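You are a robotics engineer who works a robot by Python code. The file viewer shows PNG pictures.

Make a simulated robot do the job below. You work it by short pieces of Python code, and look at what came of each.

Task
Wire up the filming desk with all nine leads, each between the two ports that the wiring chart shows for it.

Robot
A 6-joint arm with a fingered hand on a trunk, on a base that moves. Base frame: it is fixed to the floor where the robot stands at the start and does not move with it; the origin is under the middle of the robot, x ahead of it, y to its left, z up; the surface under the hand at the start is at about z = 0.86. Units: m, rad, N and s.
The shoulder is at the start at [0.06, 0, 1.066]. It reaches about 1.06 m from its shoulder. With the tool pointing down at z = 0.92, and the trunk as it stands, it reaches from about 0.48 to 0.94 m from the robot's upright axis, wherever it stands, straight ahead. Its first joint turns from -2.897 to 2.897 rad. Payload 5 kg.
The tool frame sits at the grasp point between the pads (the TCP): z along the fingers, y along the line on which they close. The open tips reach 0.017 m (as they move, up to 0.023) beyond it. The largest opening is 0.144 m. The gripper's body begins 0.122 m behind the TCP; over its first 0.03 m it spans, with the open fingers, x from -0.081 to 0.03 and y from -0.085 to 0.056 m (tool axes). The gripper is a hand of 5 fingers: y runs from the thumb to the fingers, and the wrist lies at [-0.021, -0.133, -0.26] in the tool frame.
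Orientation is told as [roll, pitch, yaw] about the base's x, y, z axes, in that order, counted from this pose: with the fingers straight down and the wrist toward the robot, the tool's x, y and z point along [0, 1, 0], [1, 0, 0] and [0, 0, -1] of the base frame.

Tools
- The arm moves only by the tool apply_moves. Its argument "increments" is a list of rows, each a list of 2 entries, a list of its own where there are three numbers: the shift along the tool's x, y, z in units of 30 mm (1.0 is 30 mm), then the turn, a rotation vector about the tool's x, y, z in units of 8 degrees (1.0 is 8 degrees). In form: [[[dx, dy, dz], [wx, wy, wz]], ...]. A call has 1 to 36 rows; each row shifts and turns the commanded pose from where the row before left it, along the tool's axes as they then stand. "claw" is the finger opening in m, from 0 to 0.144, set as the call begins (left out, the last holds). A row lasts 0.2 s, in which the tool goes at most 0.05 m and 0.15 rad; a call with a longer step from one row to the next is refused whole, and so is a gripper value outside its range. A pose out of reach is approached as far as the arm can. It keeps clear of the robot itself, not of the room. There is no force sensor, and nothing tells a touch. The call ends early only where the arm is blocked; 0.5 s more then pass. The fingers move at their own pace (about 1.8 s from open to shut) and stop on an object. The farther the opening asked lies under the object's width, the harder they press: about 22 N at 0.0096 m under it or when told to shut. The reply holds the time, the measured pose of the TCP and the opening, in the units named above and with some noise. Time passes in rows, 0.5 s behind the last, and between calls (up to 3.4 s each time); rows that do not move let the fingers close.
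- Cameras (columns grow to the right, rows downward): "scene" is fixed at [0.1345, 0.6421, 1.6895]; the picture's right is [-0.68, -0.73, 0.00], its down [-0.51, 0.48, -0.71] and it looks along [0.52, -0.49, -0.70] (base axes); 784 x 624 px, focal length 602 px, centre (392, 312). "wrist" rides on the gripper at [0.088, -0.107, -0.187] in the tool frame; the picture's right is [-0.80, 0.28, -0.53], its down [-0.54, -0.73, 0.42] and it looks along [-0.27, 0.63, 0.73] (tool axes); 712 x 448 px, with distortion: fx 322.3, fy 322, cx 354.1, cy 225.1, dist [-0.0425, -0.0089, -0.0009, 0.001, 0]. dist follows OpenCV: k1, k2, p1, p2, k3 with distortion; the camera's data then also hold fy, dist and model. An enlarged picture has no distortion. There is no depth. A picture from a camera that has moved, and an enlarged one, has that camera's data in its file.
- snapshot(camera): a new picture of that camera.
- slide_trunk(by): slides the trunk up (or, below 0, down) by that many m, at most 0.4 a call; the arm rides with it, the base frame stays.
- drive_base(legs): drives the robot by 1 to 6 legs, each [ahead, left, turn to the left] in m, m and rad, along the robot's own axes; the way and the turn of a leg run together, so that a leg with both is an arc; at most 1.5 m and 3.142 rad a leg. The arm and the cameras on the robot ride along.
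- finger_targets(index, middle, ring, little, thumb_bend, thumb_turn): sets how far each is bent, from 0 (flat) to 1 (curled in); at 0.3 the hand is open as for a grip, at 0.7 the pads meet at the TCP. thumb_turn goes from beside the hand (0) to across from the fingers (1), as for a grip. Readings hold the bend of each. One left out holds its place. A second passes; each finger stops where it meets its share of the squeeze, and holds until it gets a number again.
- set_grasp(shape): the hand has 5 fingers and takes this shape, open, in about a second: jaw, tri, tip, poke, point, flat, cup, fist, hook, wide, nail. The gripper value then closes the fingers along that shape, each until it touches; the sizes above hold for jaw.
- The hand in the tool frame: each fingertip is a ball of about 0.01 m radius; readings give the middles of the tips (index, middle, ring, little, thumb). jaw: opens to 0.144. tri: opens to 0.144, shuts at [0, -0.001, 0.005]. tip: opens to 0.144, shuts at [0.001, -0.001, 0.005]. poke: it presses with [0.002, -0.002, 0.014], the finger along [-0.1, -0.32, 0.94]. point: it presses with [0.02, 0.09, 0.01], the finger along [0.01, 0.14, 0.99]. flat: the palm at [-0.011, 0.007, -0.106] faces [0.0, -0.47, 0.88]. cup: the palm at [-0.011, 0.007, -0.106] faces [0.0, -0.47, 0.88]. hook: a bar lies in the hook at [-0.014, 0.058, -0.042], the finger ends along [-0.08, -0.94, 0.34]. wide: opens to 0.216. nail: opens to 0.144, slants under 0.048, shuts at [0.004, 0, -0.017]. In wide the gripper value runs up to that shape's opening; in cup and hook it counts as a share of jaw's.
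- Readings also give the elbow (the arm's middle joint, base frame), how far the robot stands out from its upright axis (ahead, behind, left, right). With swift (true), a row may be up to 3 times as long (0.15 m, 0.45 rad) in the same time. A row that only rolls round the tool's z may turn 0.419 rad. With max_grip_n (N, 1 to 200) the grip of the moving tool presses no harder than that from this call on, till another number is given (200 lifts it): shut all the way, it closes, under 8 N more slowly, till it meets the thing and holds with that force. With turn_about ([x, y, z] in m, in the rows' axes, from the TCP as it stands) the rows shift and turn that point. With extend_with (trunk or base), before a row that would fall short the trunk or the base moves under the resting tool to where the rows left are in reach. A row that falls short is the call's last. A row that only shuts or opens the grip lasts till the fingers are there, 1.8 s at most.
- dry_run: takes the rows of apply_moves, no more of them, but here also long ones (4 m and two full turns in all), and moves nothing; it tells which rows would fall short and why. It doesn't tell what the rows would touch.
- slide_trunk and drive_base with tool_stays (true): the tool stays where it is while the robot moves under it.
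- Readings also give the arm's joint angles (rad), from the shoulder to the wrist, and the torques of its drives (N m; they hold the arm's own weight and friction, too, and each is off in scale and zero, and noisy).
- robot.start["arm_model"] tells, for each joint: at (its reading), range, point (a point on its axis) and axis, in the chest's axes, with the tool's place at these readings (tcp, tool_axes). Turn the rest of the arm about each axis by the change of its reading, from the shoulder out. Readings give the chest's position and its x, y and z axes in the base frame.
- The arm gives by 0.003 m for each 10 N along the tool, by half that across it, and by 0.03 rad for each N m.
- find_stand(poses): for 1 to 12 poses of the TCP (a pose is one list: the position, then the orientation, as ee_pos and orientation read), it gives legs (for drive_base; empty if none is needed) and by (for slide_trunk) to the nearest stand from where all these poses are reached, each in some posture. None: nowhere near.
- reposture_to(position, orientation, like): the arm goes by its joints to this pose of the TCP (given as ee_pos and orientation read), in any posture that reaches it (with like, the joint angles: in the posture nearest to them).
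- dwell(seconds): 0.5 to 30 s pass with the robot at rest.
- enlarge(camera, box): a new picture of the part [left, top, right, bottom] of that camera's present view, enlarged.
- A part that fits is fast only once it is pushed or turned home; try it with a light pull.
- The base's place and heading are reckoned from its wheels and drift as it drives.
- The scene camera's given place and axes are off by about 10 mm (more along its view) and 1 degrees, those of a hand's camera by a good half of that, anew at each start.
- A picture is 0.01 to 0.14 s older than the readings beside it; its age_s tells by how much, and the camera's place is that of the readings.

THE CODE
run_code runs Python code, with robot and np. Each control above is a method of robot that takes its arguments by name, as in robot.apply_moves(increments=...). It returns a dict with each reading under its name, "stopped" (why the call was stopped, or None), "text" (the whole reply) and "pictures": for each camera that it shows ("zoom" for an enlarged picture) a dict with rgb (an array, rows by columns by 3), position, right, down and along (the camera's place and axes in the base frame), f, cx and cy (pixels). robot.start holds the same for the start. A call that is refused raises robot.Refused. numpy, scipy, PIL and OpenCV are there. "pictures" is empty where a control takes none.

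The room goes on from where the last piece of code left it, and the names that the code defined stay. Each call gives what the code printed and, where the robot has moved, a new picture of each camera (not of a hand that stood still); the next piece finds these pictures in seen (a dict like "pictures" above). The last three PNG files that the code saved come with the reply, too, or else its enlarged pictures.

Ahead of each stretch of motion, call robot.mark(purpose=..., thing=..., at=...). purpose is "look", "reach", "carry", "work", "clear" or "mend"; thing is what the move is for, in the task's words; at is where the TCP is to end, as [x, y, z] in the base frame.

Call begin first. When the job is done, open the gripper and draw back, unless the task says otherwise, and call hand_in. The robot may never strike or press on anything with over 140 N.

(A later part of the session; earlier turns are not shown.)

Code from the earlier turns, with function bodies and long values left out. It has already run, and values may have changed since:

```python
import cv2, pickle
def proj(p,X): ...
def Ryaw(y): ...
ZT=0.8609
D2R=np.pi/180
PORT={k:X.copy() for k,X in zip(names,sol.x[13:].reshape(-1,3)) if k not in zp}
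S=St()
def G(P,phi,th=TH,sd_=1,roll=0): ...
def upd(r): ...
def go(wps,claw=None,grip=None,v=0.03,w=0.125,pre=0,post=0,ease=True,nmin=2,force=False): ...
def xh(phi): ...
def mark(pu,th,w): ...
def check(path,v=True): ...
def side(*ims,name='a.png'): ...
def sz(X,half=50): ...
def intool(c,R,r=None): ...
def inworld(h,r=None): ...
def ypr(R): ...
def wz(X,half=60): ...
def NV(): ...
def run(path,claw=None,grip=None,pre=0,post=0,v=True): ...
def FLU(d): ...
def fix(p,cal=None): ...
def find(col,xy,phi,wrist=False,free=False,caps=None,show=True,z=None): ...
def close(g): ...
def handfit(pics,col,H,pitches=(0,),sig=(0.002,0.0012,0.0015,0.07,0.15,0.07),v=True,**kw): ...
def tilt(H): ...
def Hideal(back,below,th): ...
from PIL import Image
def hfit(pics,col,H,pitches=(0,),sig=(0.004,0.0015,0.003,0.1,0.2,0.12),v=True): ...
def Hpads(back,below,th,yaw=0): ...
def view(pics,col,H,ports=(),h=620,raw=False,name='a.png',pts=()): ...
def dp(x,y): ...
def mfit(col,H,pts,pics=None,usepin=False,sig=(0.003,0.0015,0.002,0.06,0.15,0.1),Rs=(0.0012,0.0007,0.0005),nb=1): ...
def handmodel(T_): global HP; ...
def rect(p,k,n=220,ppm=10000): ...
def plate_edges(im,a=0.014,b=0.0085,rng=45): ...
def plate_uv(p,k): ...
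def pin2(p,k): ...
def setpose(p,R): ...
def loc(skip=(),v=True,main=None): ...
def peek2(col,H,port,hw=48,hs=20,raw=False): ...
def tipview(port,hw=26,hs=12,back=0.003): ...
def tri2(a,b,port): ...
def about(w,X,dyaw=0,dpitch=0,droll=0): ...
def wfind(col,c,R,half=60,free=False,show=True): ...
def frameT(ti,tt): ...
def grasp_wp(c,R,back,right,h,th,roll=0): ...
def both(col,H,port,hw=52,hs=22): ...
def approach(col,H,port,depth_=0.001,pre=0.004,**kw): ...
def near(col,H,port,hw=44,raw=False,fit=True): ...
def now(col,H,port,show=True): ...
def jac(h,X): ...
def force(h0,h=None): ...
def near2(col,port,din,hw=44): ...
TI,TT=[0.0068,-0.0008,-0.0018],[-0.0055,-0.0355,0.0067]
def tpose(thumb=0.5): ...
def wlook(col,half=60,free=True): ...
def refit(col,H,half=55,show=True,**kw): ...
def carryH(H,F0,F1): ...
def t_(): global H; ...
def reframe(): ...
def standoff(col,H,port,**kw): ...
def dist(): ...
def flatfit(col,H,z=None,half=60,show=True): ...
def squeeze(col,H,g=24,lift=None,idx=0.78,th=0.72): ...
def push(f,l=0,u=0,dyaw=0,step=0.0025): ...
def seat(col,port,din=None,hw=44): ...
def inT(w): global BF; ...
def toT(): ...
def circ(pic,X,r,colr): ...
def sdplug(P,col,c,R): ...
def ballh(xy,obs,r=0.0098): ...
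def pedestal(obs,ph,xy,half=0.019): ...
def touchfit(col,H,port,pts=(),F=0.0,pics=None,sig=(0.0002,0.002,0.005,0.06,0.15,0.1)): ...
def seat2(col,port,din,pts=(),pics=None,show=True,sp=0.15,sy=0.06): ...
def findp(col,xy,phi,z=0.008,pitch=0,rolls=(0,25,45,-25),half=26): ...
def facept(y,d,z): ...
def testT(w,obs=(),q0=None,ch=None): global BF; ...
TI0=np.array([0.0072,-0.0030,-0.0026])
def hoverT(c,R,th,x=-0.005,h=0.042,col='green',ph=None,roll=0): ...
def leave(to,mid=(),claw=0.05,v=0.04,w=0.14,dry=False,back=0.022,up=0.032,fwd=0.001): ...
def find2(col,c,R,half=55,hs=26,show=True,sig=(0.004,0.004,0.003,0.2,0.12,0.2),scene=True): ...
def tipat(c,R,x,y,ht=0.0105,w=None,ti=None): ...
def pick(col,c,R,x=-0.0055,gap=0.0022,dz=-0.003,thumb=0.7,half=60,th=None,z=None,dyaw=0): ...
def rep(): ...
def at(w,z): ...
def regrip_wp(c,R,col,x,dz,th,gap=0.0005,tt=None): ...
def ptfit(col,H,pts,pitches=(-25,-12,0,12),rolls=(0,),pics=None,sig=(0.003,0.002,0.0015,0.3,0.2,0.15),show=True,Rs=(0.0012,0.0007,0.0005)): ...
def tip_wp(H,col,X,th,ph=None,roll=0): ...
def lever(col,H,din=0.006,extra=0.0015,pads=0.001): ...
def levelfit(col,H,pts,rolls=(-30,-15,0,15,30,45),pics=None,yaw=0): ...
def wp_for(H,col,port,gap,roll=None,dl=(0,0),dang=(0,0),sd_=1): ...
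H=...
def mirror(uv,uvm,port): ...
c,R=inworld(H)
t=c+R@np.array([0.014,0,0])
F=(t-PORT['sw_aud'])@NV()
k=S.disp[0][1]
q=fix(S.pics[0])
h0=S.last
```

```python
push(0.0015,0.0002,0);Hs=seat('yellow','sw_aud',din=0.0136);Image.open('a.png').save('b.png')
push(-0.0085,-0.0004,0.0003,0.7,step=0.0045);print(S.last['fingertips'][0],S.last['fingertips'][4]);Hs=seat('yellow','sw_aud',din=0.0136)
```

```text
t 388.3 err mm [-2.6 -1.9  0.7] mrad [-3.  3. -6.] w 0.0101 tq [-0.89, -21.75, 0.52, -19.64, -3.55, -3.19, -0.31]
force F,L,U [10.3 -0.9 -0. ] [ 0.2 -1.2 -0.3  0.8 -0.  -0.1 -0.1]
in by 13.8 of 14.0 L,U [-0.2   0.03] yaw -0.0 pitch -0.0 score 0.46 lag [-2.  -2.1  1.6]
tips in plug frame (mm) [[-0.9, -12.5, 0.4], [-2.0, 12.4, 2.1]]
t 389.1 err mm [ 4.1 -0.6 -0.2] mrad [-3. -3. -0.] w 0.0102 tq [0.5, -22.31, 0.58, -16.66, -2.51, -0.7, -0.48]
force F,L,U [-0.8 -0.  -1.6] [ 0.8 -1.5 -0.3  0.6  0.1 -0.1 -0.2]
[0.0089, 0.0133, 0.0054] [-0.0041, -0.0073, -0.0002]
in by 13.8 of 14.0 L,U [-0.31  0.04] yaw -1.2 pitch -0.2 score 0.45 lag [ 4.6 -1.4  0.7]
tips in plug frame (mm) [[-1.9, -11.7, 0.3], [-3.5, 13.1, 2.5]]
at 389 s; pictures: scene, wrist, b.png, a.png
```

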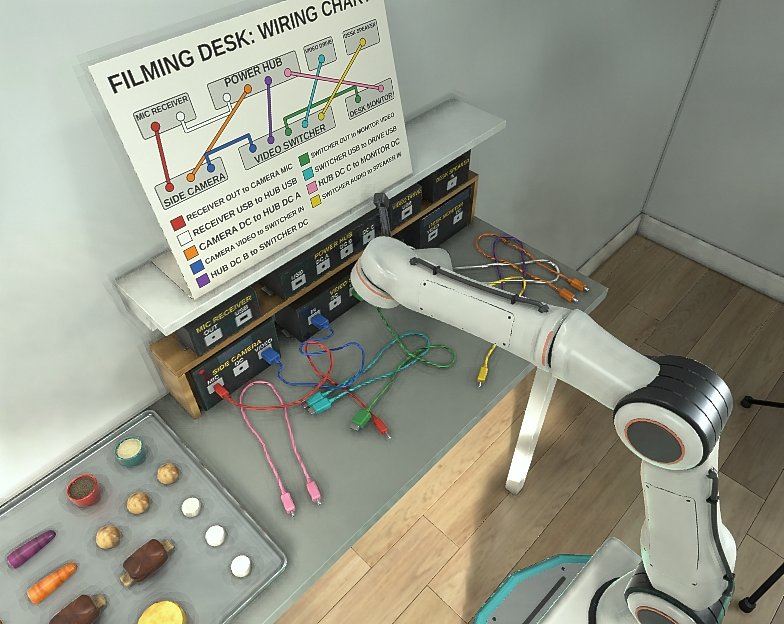

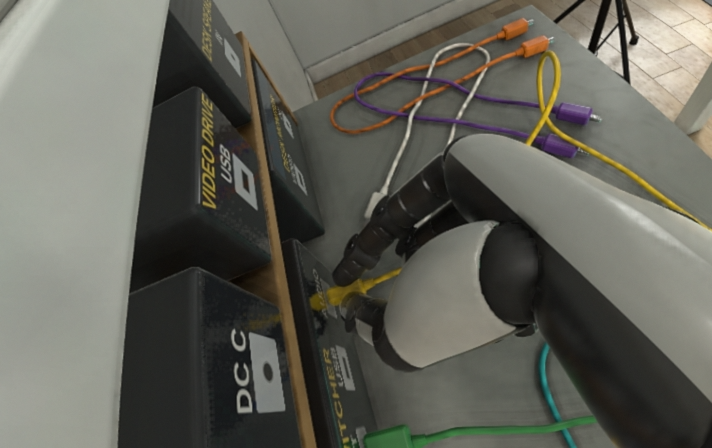

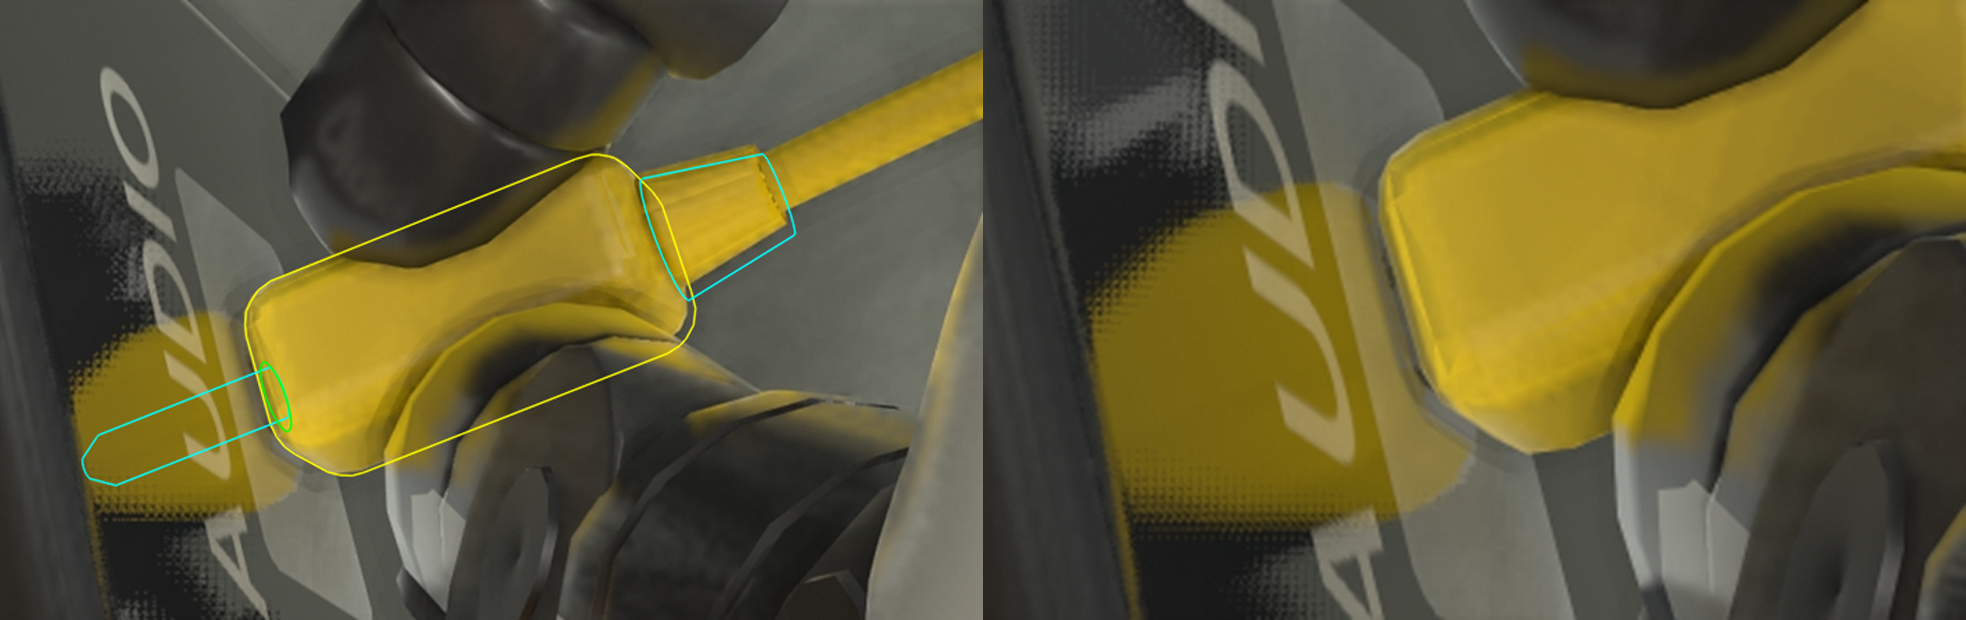

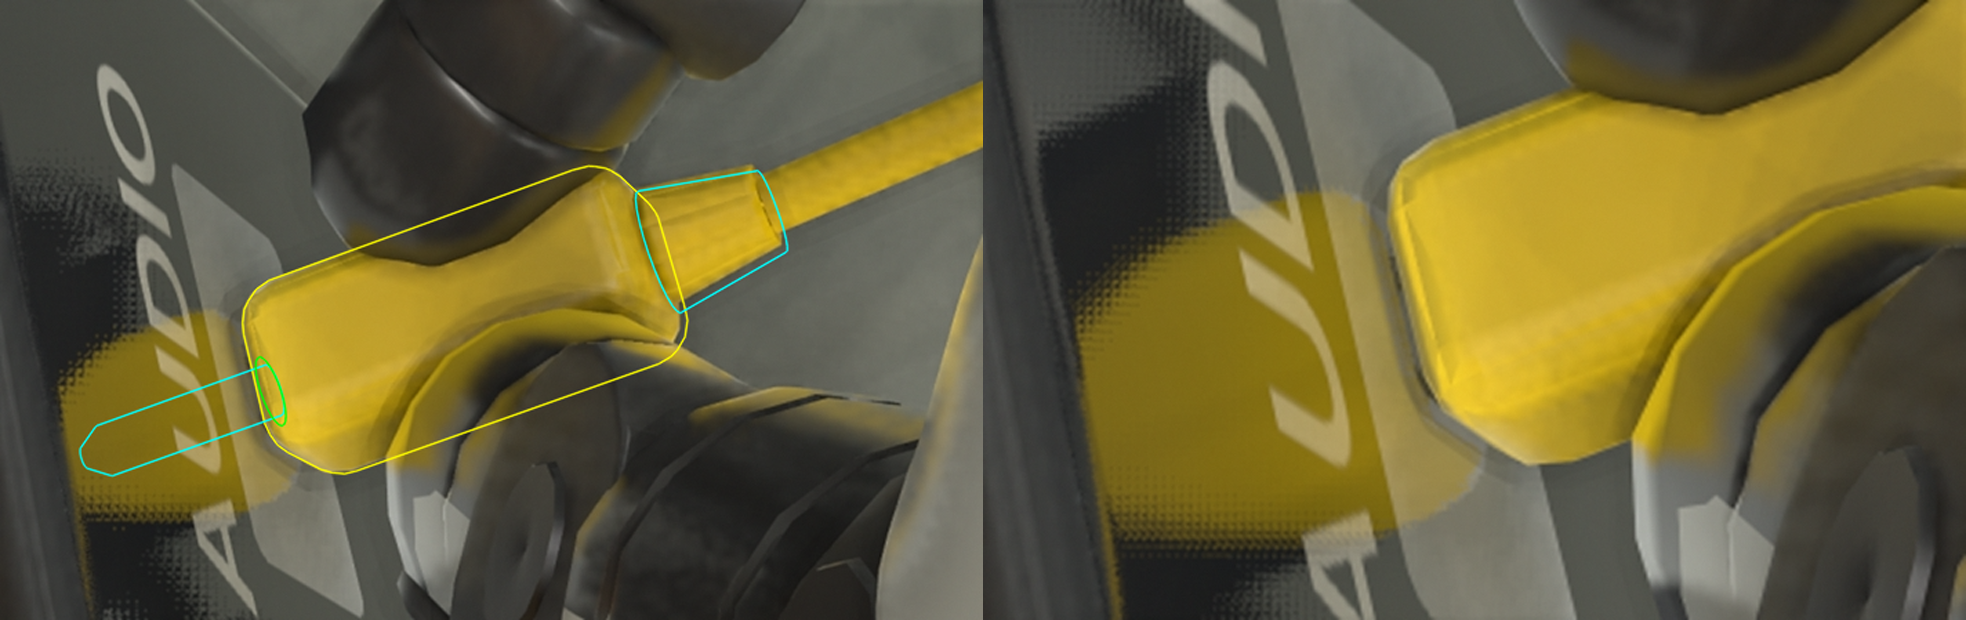

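```python
push(-0.0028,step=0.003);Hs=seat('yellow','sw_aud',din=0.0136);Image.open('a.png').save('b.png')
cG1,RG1=findp('green',(0.553,0.31),102,z=0.007,rolls=(0,));i1=S.ims[0]
cR1,RR1=find('red',(0.522,0.296),173,show=False);i2=S.ims[0]
cT2,RT2=find('teal',(0.617,0.338),83,show=False);i3=S.ims[0]
side(*[cv2.resize(i,(588,468)) for i in(i1,i2,i3)])
```

```text
t 389.7 err mm [ 6.5 -0.   0.2] mrad [-4. -3. -0.] w 0.0102 tq [0.63, -23.37, 0.78, -16.2, -2.31, 0.22, -0.39]
force F,L,U [-5.6  0.6 -0.6] [ 0.8 -1.4 -0.1  0.5  0.1 -0.1 -0. ]
in by 13.8 of 14.0 L,U [-0.27  0.03] yaw -1.7 pitch -0.2 score 0.45 lag [ 6.  -1.3  0.6]
tips in plug frame (mm) [[-3.1, -11.9, 0.3], [-4.1, 13.5, 2.0]]
[(1.0, np.float64(6.9), [103.6, 3.9, 10.7])]
green [0.5532 0.3091 0.8682] [103.6   3.9  10.7]
red [0.5213 0.2962 0.8675] [169.8  -0.    0.1] d 0.227
teal [0.6294 0.3397 0.8673] [45.3 -0.  -0.1] d 0.117
at 390 s; pictures: scene, wrist, b.png, a.png
```

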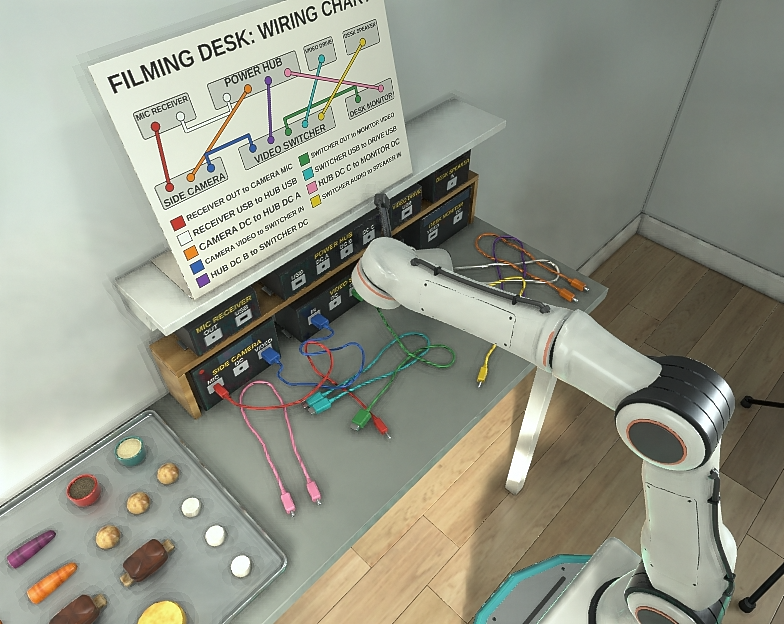

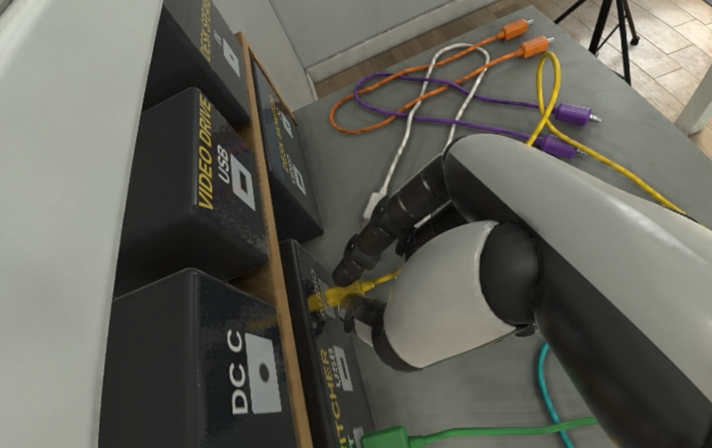

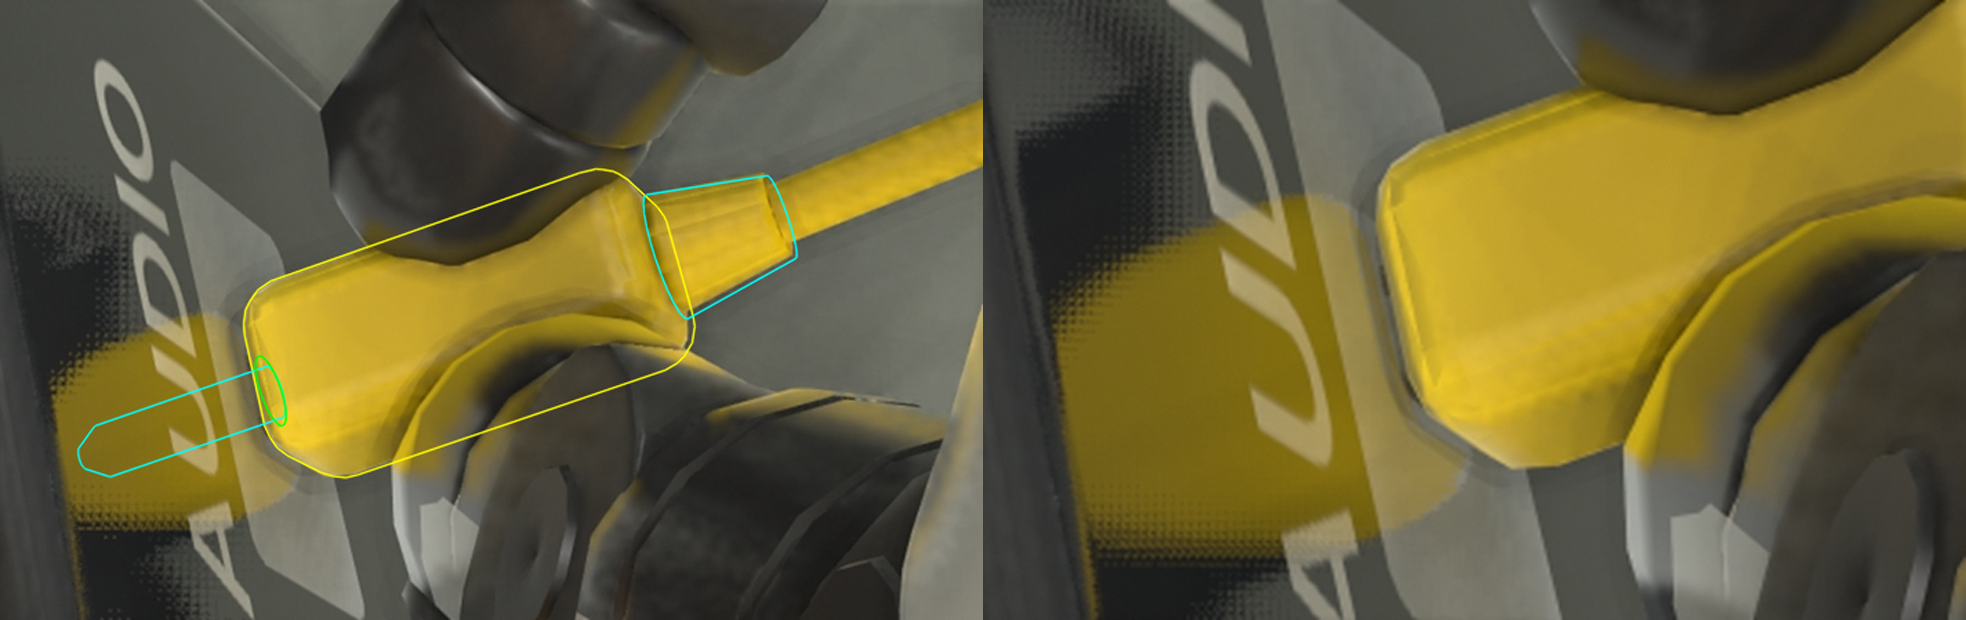

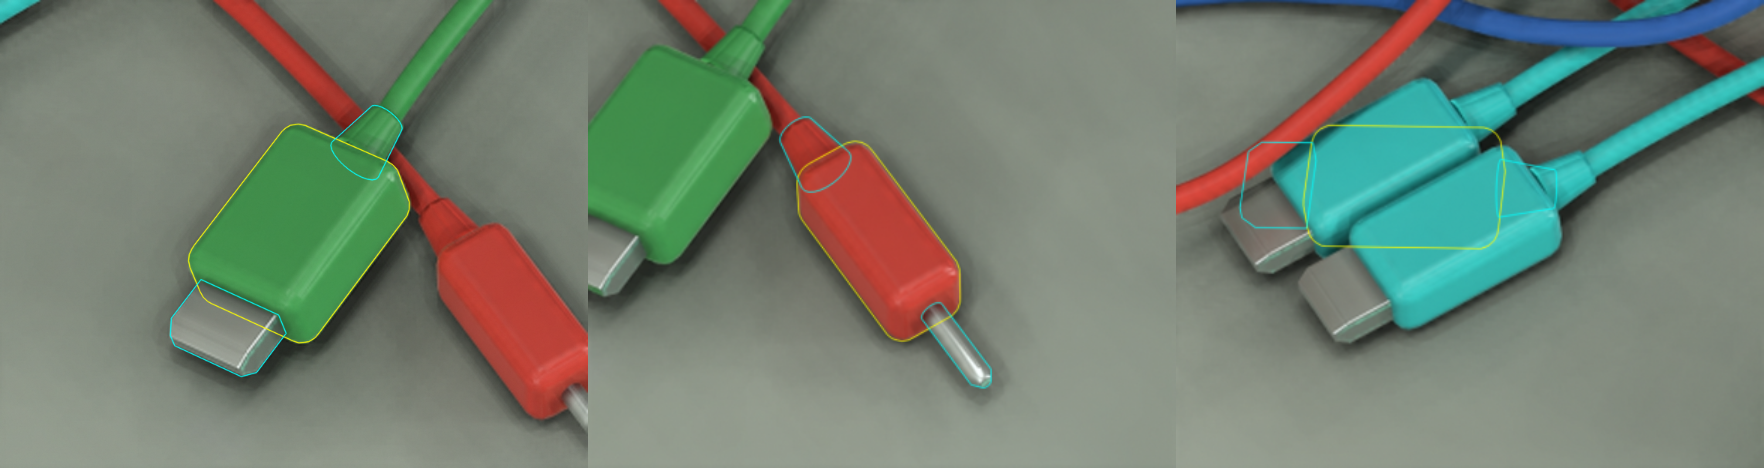

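```python
reframe();RG1=Ryaw(103.6*D2R)
to=inT(hoverT(cG1,RG1,29,x=0.012,col='green',h=0.044))
mid=[G([0.63,0.15,ZT+0.11],35,36),to+np.array([0.012,-0.03,0.032,-18,2,0,0])]
r=leave(to,mid,fwd=0.003,claw=0.05);S.thing='green lead';mark('reach',S.thing,to)
frameT(TI,TT);handmodel(True);tpose(0.5);print(S.last['bend'],S.w)
cG1,RG1=find2('green',cG1,RG1,hs=34)
```

```text
rows 19 clear rack/shelf/chart/table [0.022 0.041 0.043 0.033] [(0, 1), (0, 18), (0, 18), (18, 2)] lim 0.66 q6 1.18 dq 0.20 err 0.0000 [-0.09  0.06  1.57 -0.05  1.39 -0.2 ]
t 394.6 err mm [ 3.6 -1.4 -1.9] mrad [-0. -1.  0.] w 0.0519 tq [-0.83, -19.86, 0.69, -18.45, 1.05, -0.38, -0.34]
t 395.8 [0.0067, 0.0196, 0.0047] [-0.0005, -0.0471, 0.0037]
[0.66, 0.98, 0.99, 1.0, 0.54, 1.0] [  0.5558   0.3221   0.9052 103.6     29.       1.       0.    ]
fit d [-0.8  0.1  0.3] [ 9.7 -0.2  0.8] +- [0.2 0.1 0.5] [2.6 1.9 0.7] n [46, 76, 61, 75] rms 0.1
green [0.5527 0.3099 0.8686] h 7.3 [103.9   0.2  10.5] tips [[7.9, -45.3, 22.1], [14.1, 18.1, 43.3]]
at 396 s; pictures: scene, wrist, a.png
```

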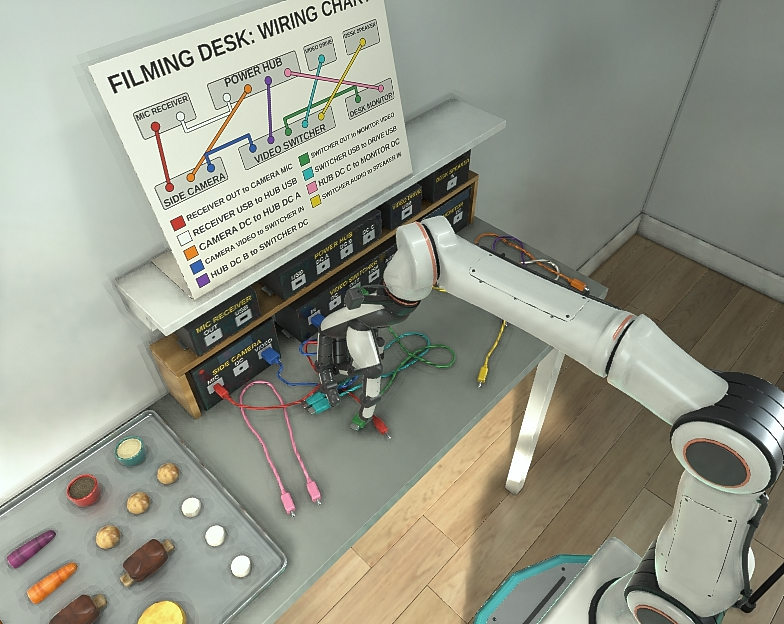

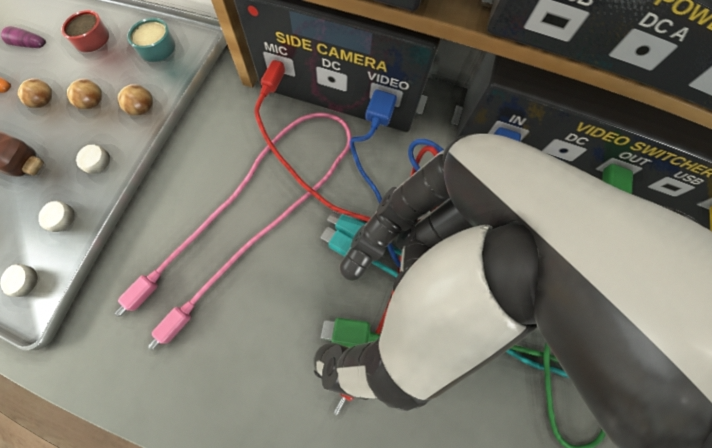

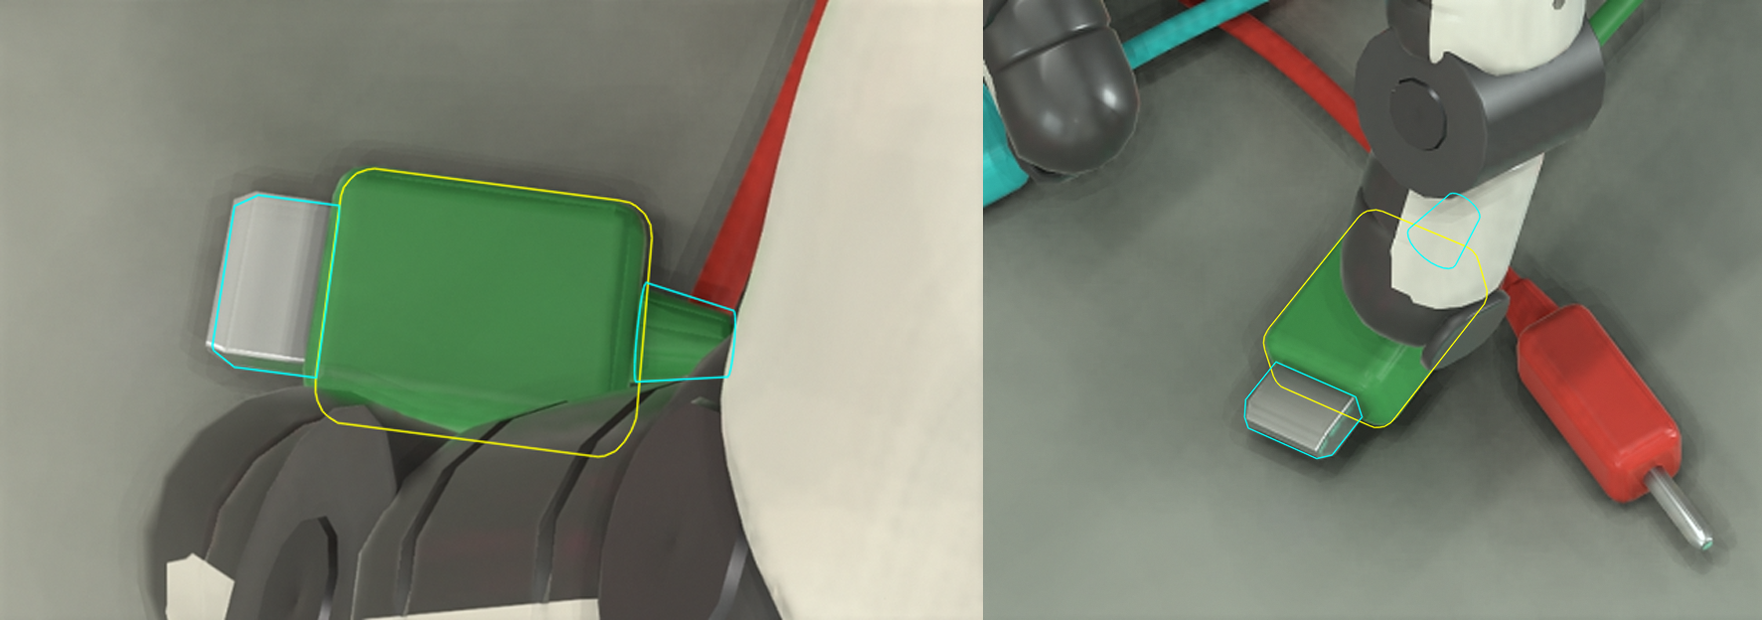

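```python
R=Ryaw(103.9*D2R);w=S.w.copy();w[3]=103.9
wf=tipat(cG1,R,-0.0055,-(0.0104+0.0095+0.002),w=w,ti=TI0);wf[2]-=0.0005
w0=wf.copy();w0[:3]+=0.018*xh(103.9);wa=w0.copy();wa[2]+=0.02
path=[S.w+(wa-S.w)*i/5 for i in range(1,6)]+[wa+(w0-wa)*0.5,w0+(wf-w0)*0.08+np.r_[0,0,0.002,0,0,0,0]]+[w0+(wf-w0)*f for f in(0.35,0.65,0.9,1)];check(path)
S.h0=S.last;mark('reach',S.thing,wf);run(path);rep()
cG1,RG1=find2('green',cG1,RG1,hs=34)
```

```text
rows 11 clear rack/shelf/chart/table [0.087 0.103 0.117 0.009] [(0, 4), (0, 8), (0, 8), (7, 9)] lim 0.91 q6 1.30 dq 0.03 err 0.0000 [-0.06  0.06  1.65  0.    1.31 -0.25]
t 398.4 err mm [ 2.7 -1.3 -1.2] mrad [-1. -1. -5.] w 0.0312 tq [0.19, -19.01, 0.59, -18.68, 1.08, -0.42, -0.3]
398.4 [0.0072, -0.003, -0.0028] [-0.0013, -0.0481, 0.004] [0.74, 1.0, 1.0, 1.0, 0.55, 1.0] F [-0.4 -0.2  0.3] h [12.5 19. ] dist 46.4 0.0312
fit d [-0.8 -0.3 -0.5] [-3.   4.7 -0.4] +- [0.1 0.2 0.4] [2.7 1.3 0.7] n [69, 83, 83, 78] rms 0.11
green [0.5497 0.3063 0.8688] h 7.5 [107.1   5.4   4.3] tips [[-3.9, -24.7, 5.0], [3.3, 20.7, 11.5]]
at 398 s; pictures: scene, wrist, a.png
```

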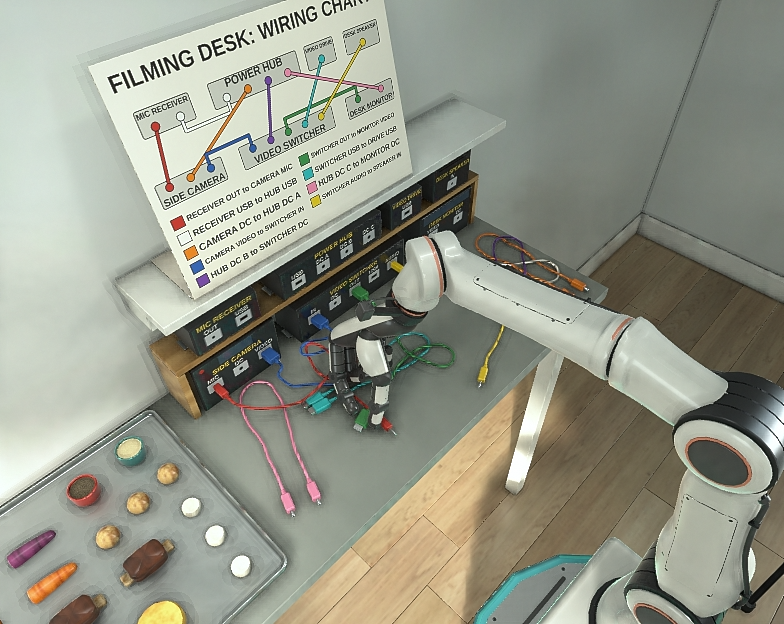

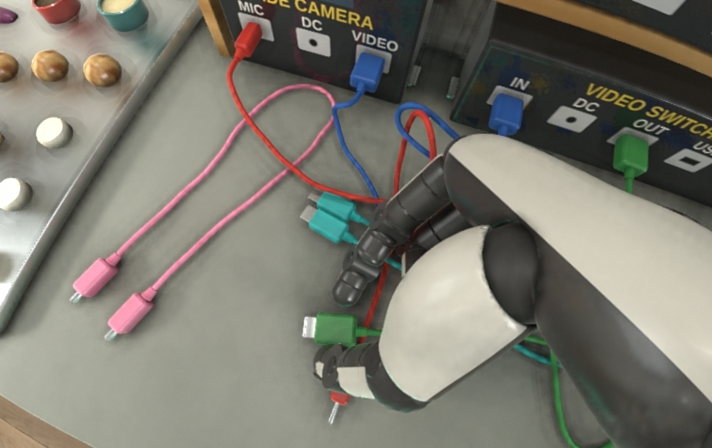

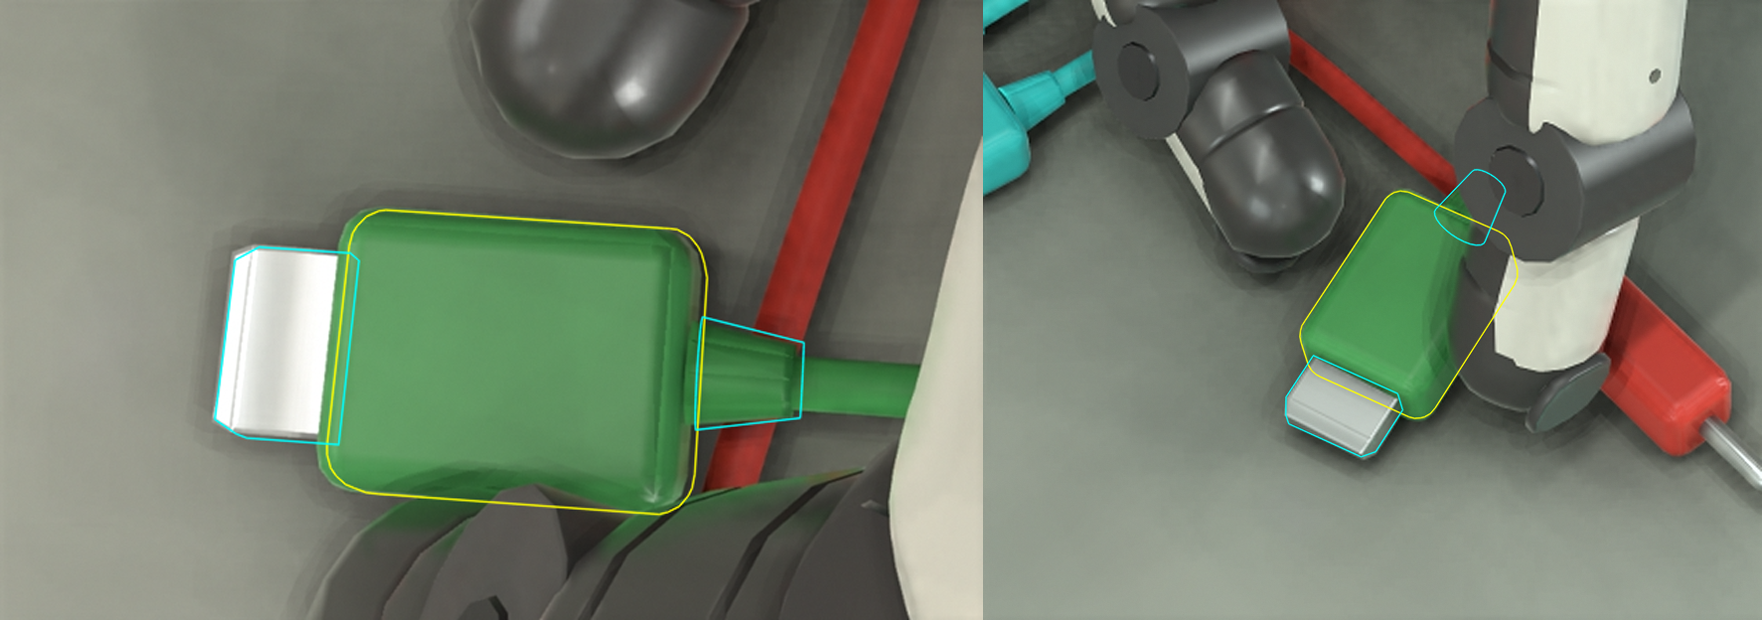

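```python
R=Ryaw(107.1*D2R);w=S.w.copy();w[3]=108
wf=tipat(cG1,R,-0.0055,-(0.0104+0.0095+0.0012),w=w);wf[2]=S.w[2]-0.0042
run([(S.w+wf)/2,wf]);rep()
r=robot.finger_targets(thumb_bend=0.7);upd(r);rep()
c=cG1-0.003*xh(107+90);pics=[wz(c,55),sz(c,34)]
H=hfit(pics,'green',intool(c,RG1),pitches=(0,),sig=(0.003,0.003,0.002,0.1,0.1,0.15));view(pics,'green',H)
```

```text
t 399.3 err mm [ 2.4 -1.5 -0.8] mrad [-0.  0. -3.] w 0.027 tq [0.27, -17.88, 1.24, -16.83, 0.71, -0.41, -0.34]
399.3 [0.0082, -0.0043, -0.0036] [-0.001, -0.0435, 0.0052] [0.74, 1.0, 1.0, 1.0, 0.55, 1.0] F [-1.1 -0.1 -2.8] h [10.2 12.8] dist 41.2 0.027
400.6 [0.0071, -0.0023, -0.0019] [-0.0051, -0.0369, 0.0067] [0.74, 1.0, 1.0, 1.0, 0.68, 1.0] F [-0.2 -1.  -6.3] h [9.9 9.9] dist 37.7 0.023
starts [(0.82, [111.6, 2.4, 1.1])]
plug [0.5525 0.305  0.8683] [111.6   2.4   1.1] tilt in hand 31.6
tips in plug frame (mm) [[-4.3, -18.6, 3.0], [-1.7, 19.0, 2.4]]
at 401 s; pictures: scene, wrist, a.png
```

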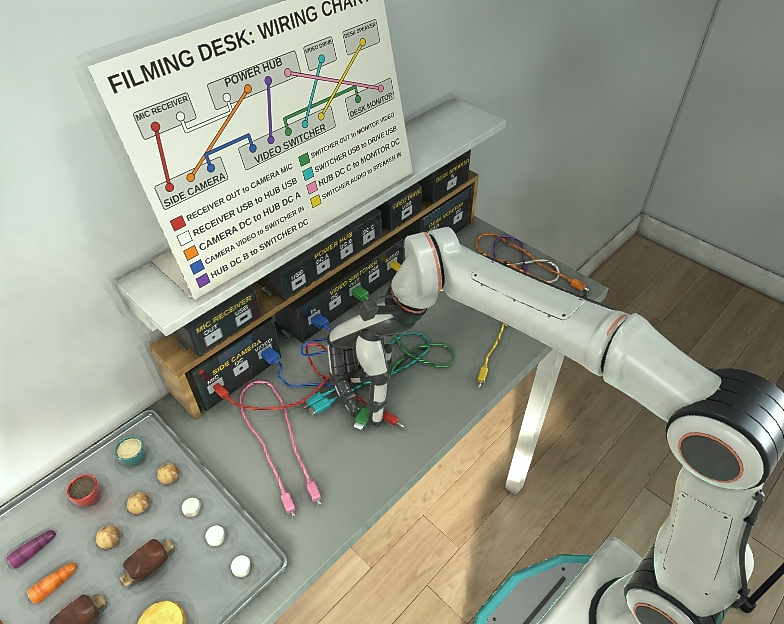

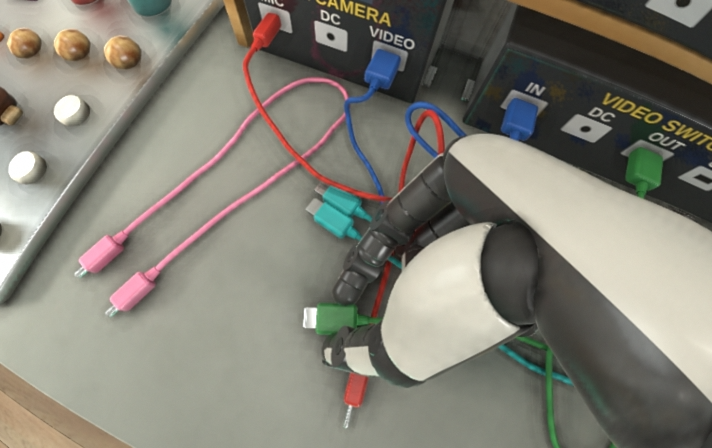

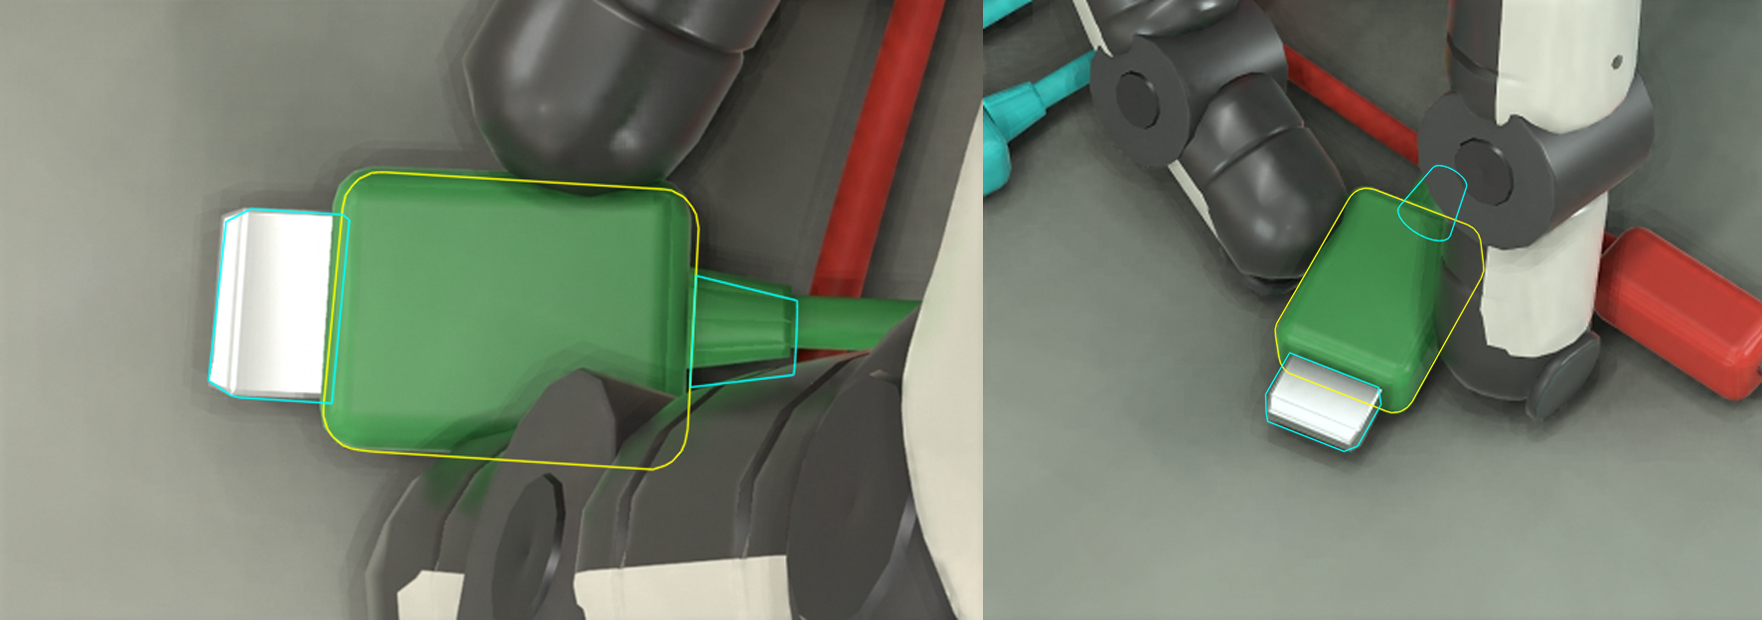

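```python
cR1,RR1=find('red',(0.525,0.278),190)
obs=[('red',cR1,RR1)];pr=ypr(RR1)[0]
for ph in(110,100,90):
    for a in(-4,-2,0,2,4):
        print(ph,a,[pedestal(obs,ph,(cR1+a/1000*xh(pr)+b/1000*xh(ph))[:2],0.0185) for b in(0,2)])
```

```text
red [0.5216 0.2749 0.8675] [-171.3   -0.     0.1] d 0.227
110 -4 [(array([0.7, 3.7]), (-5, 5)), (array([0.2, 3.7]), (-7, 3))]
110 -2 [(array([1., 3.]), (-5, 5)), (array([0.2, 3. ]), (-7, 3))]
110 0 [(array([2., 2.]), (-5, 5)), (array([2. , 1.7]), (-7, 3))]
110 2 [(array([3. , 0.2]), (-5, 5)), (array([ 3., -0.]), (-7, 3))]
110 4 [(array([ 3.7, -0.5]), (-5, 5)), (array([ 3.5, -0.3]), (-7, 3))]
100 -4 [(array([1.2, 3.7]), (-5, 5)), (array([1. , 3.7]), (-7, 3))]
100 -2 [(array([1.5, 3. ]), (-5, 5)), (array([1.2, 3. ]), (-7, 3))]
100 0 [(array([1.7, 1.7]), (-5, 5)), (array([1.7, 1.7]), (-7, 3))]
100 2 [(array([ 3., -0.]), (-5, 5)), (array([ 3., -0.]), (-7, 3))]
100 4 [(array([ 3.7, -0.3]), (-5, 5)), (array([ 3.7, -0.3]), (-7, 3))]
90 -4 [(array([1. , 3.7]), (-5, 5)), (array([1.2, 3.7]), (-7, 3))]
90 -2 [(array([1.2, 3. ]), (-5, 5)), (array([1.5, 3. ]), (-7, 3))]
90 0 [(array([2., 2.]), (-5, 5)), (array([1.7, 2. ]), (-7, 3))]
90 2 [(array([3. , 0.2]), (-5, 5)), (array([3. , 0.2]), (-7, 3))]
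90 4 [(array([ 3.7, -0.5]), (-5, 5)), (array([ 3.7, -1. ]), (-7, 3))]
at 401 s; pictures: a.png
```

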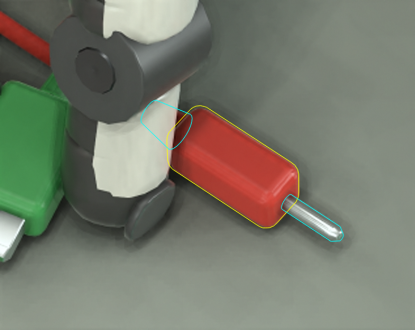

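```python
reframe();w0=S.w.copy();print(w0)
tg=G(np.r_[cR1[:2]+[-0.001,0.0012],ZT+0.0285],8,44,1,0);mark('carry',S.thing,tg)
w1=w0.copy();w1[2]=ZT+0.028;w1[3]-=6;w1[4]=31
go([w1,G([0.535,0.289,ZT+0.036],60,37),tg],v=0.015,w=0.135,force=True);rep()
c,R=inworld(H);pics=[wz(c,65),sz(c,40)];H=hfit(pics[:1],'green',H,pitches=(0,6),sig=(0.003,0.002,0.001,0.1,0.1,0.15))
view(pics,'green',H);ia=np.array(Image.open('a.png'));view(pics,'red',intool(cR1,RR1));Image.fromarray(np.vstack([ia,np.array(Image.open('a.png'))])).save('a.png')
```

```text
[  0.5511   0.3031   0.8696 107.8261  28.9787   1.      -0.1229]
rows 16 clear rack/shelf/chart/table [0.088 0.114 0.124 0.007] [(0, 4), (1, 8), (0, 36), (15, 11)] lim 0.42 q6 1.00 dq 0.24 err 0.0000 [-0.52 -0.39  2.14 -0.99  1.31  2.26]
t 404.9 err mm [ 2.3 -2.5 -1.4] mrad [-4. -2.  5.] w 0.0227 tq [0.11, -8.22, 0.5, -17.48, -2.15, -1.04, -0.25]
404.9 [0.0085, -0.0003, 0.0003] [-0.0059, -0.0337, 0.007] [0.73, 1.0, 1.0, 1.0, 0.69, 1.0] F [ 20.7  -7.6 -10.7] h [25.7 25.1] dist 37.0 0.0227
starts [(0.72, [18.3, -10.5, -2.2]), (0.74, [18.3, -7.0, -2.0])]
plug [0.5264 0.2719 0.8858] [18.3 -7.  -2. ] tilt in hand 36.9
tips in plug frame (mm) [[-4.0, -18.0, 1.0], [-0.6, 18.9, 1.2]]
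at 405 s; pictures: scene, wrist, a.png
```

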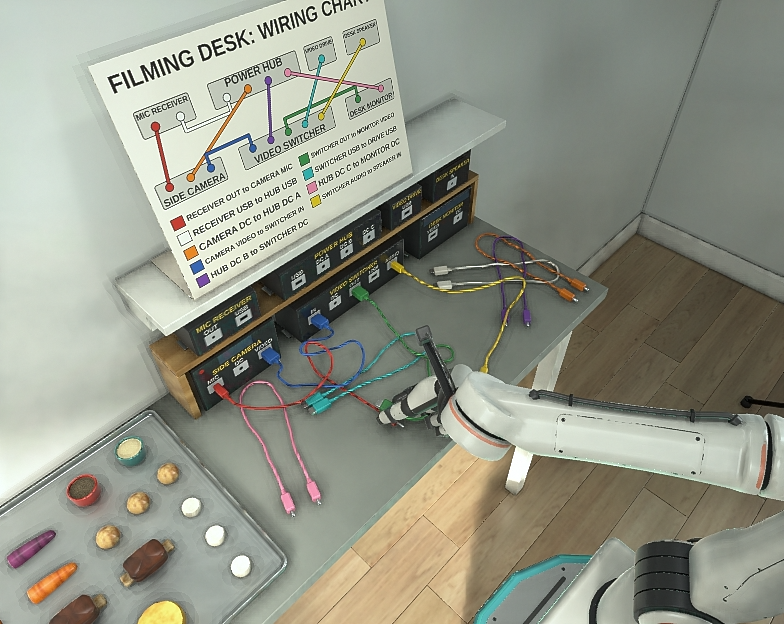

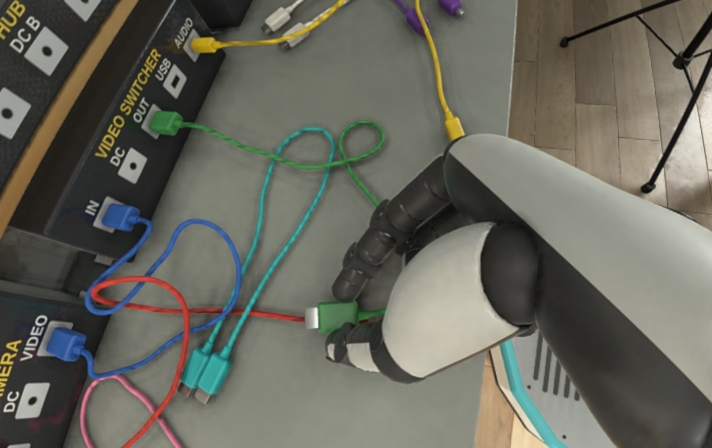

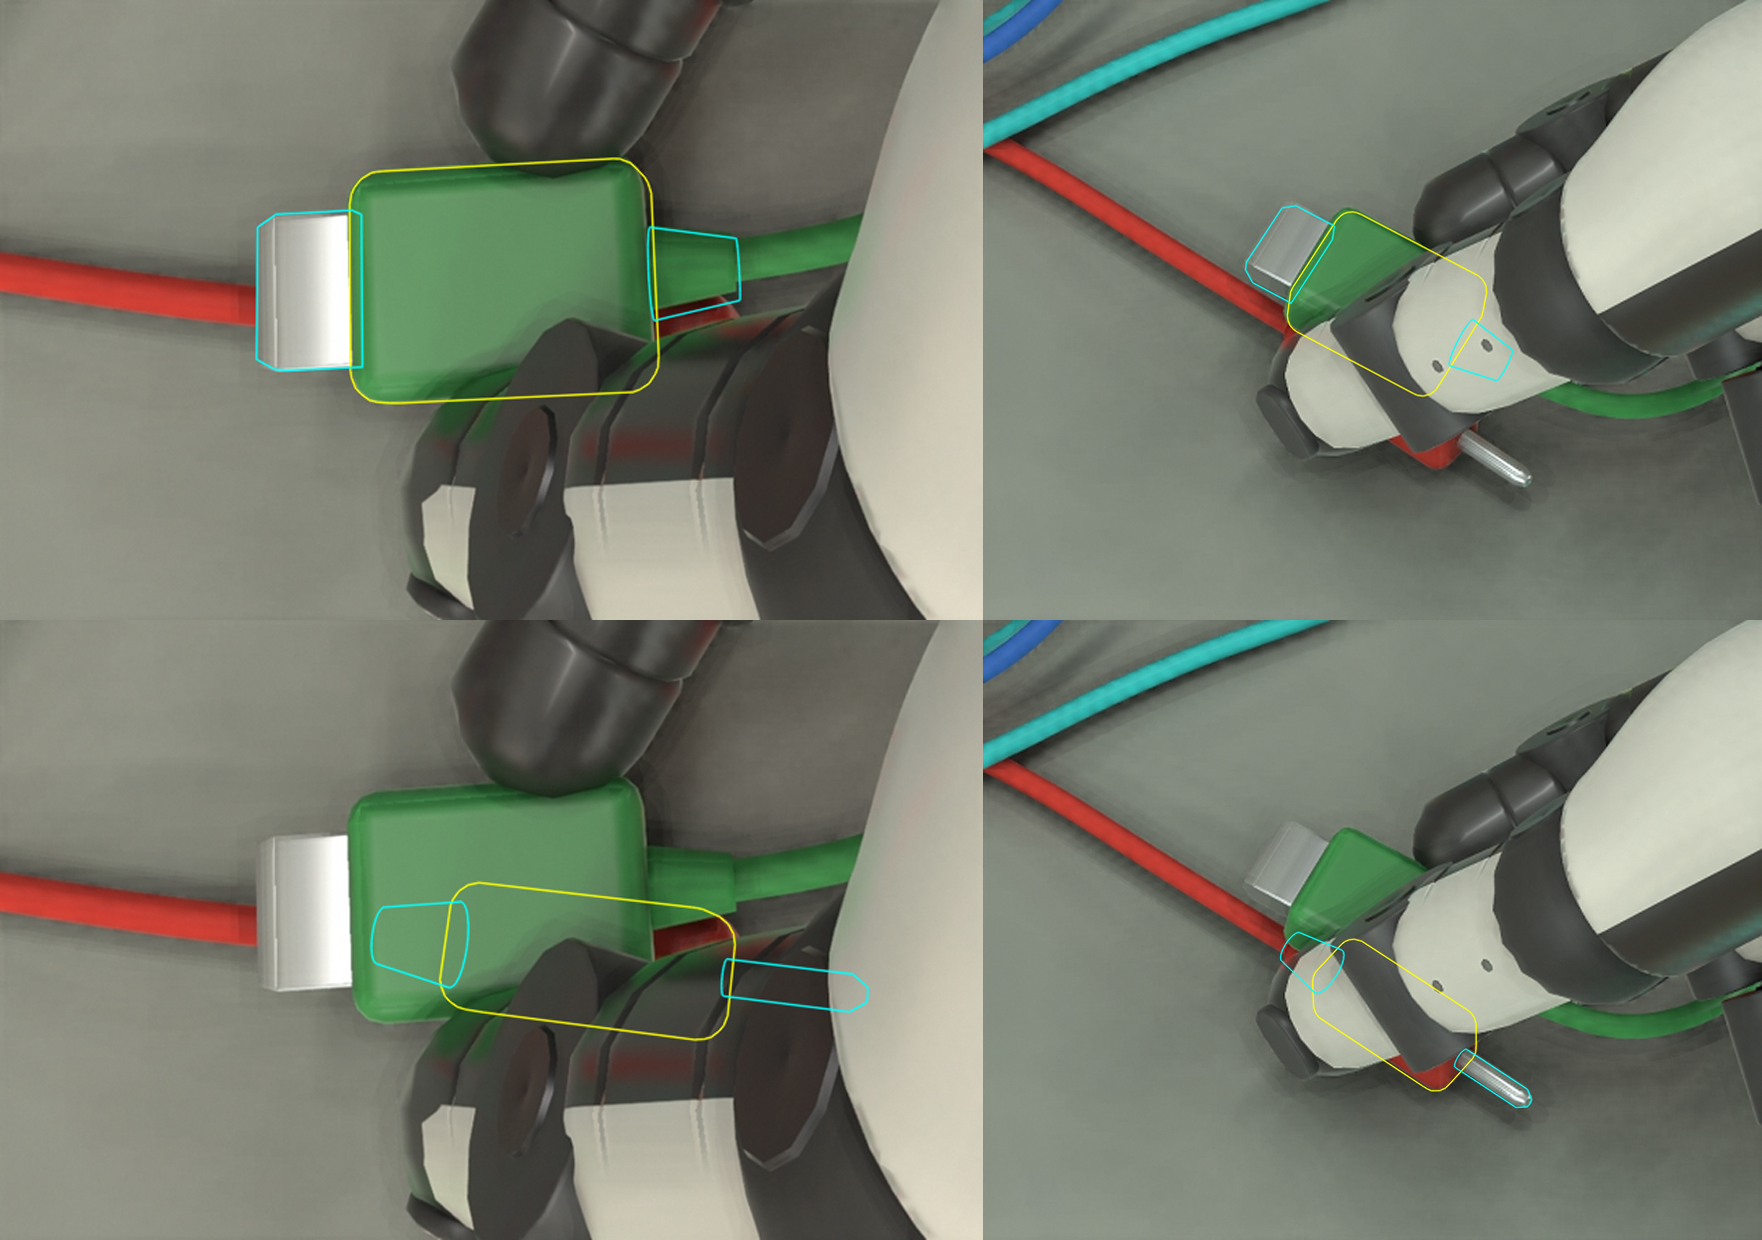

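```python
reframe();S.h0=S.last;w0=S.w.copy()
def mv(w,d,dyaw=0,dth=0): w=np.array(w,float);w[:3]+=np.array(d)/1000;w[3]+=dyaw;w[4]+=dth;return w
path=[mv(w0,[1,2,-2]),mv(w0,[1.5,3.2,-5],0,0.5),mv(w0,[0,3,-7.5],1.5,1),mv(w0,[-2,2.6,-9.5],3.5,1),mv(w0,[-3,2.4,-10.3],4.5,1)];check(path);run(path);rep()
H=flatfit('green',H,z=0.0185)
```

```text
rows 5 clear rack/shelf/chart/table [ 0.21   0.232  0.236 -0.005] [(1, 0), (0, 18), (0, 18), (4, 11)] lim 0.37 q6 1.19 dq 0.04 err 0.0000 [-0.5  -0.43  2.2  -0.95  1.19  2.23]
t 406.3 err mm [ 2.  -0.8  0.9] mrad [ 1. -8. -3.] w 0.0217 tq [-0.99, -4.31, 0.47, -14.23, -1.34, -0.22, -0.71]
406.3 [0.0082, 0.0001, -0.0008] [-0.0046, -0.0345, 0.0073] [0.73, 1.0, 1.0, 1.0, 0.69, 1.0] F [-0.9  1.2 -6.4] h [18. 18.] dist 37.8 0.0217
fit d [-0.7 -0.3 -0.2] [0.1 0.5 0.7] +- [0.4 0.2 1. ] [1.5 1.4 0.6] n [80, 63] rms 0.13
green [0.5236 0.2767 0.8791] h 17.8 [18.9  0.4  0. ]
tips in plug frame (mm) [[-4.6, -18.9, 0.2], [-1.1, 18.7, 0.2]]
tilt 46.6
at 407 s; pictures: scene, wrist, a.png
```

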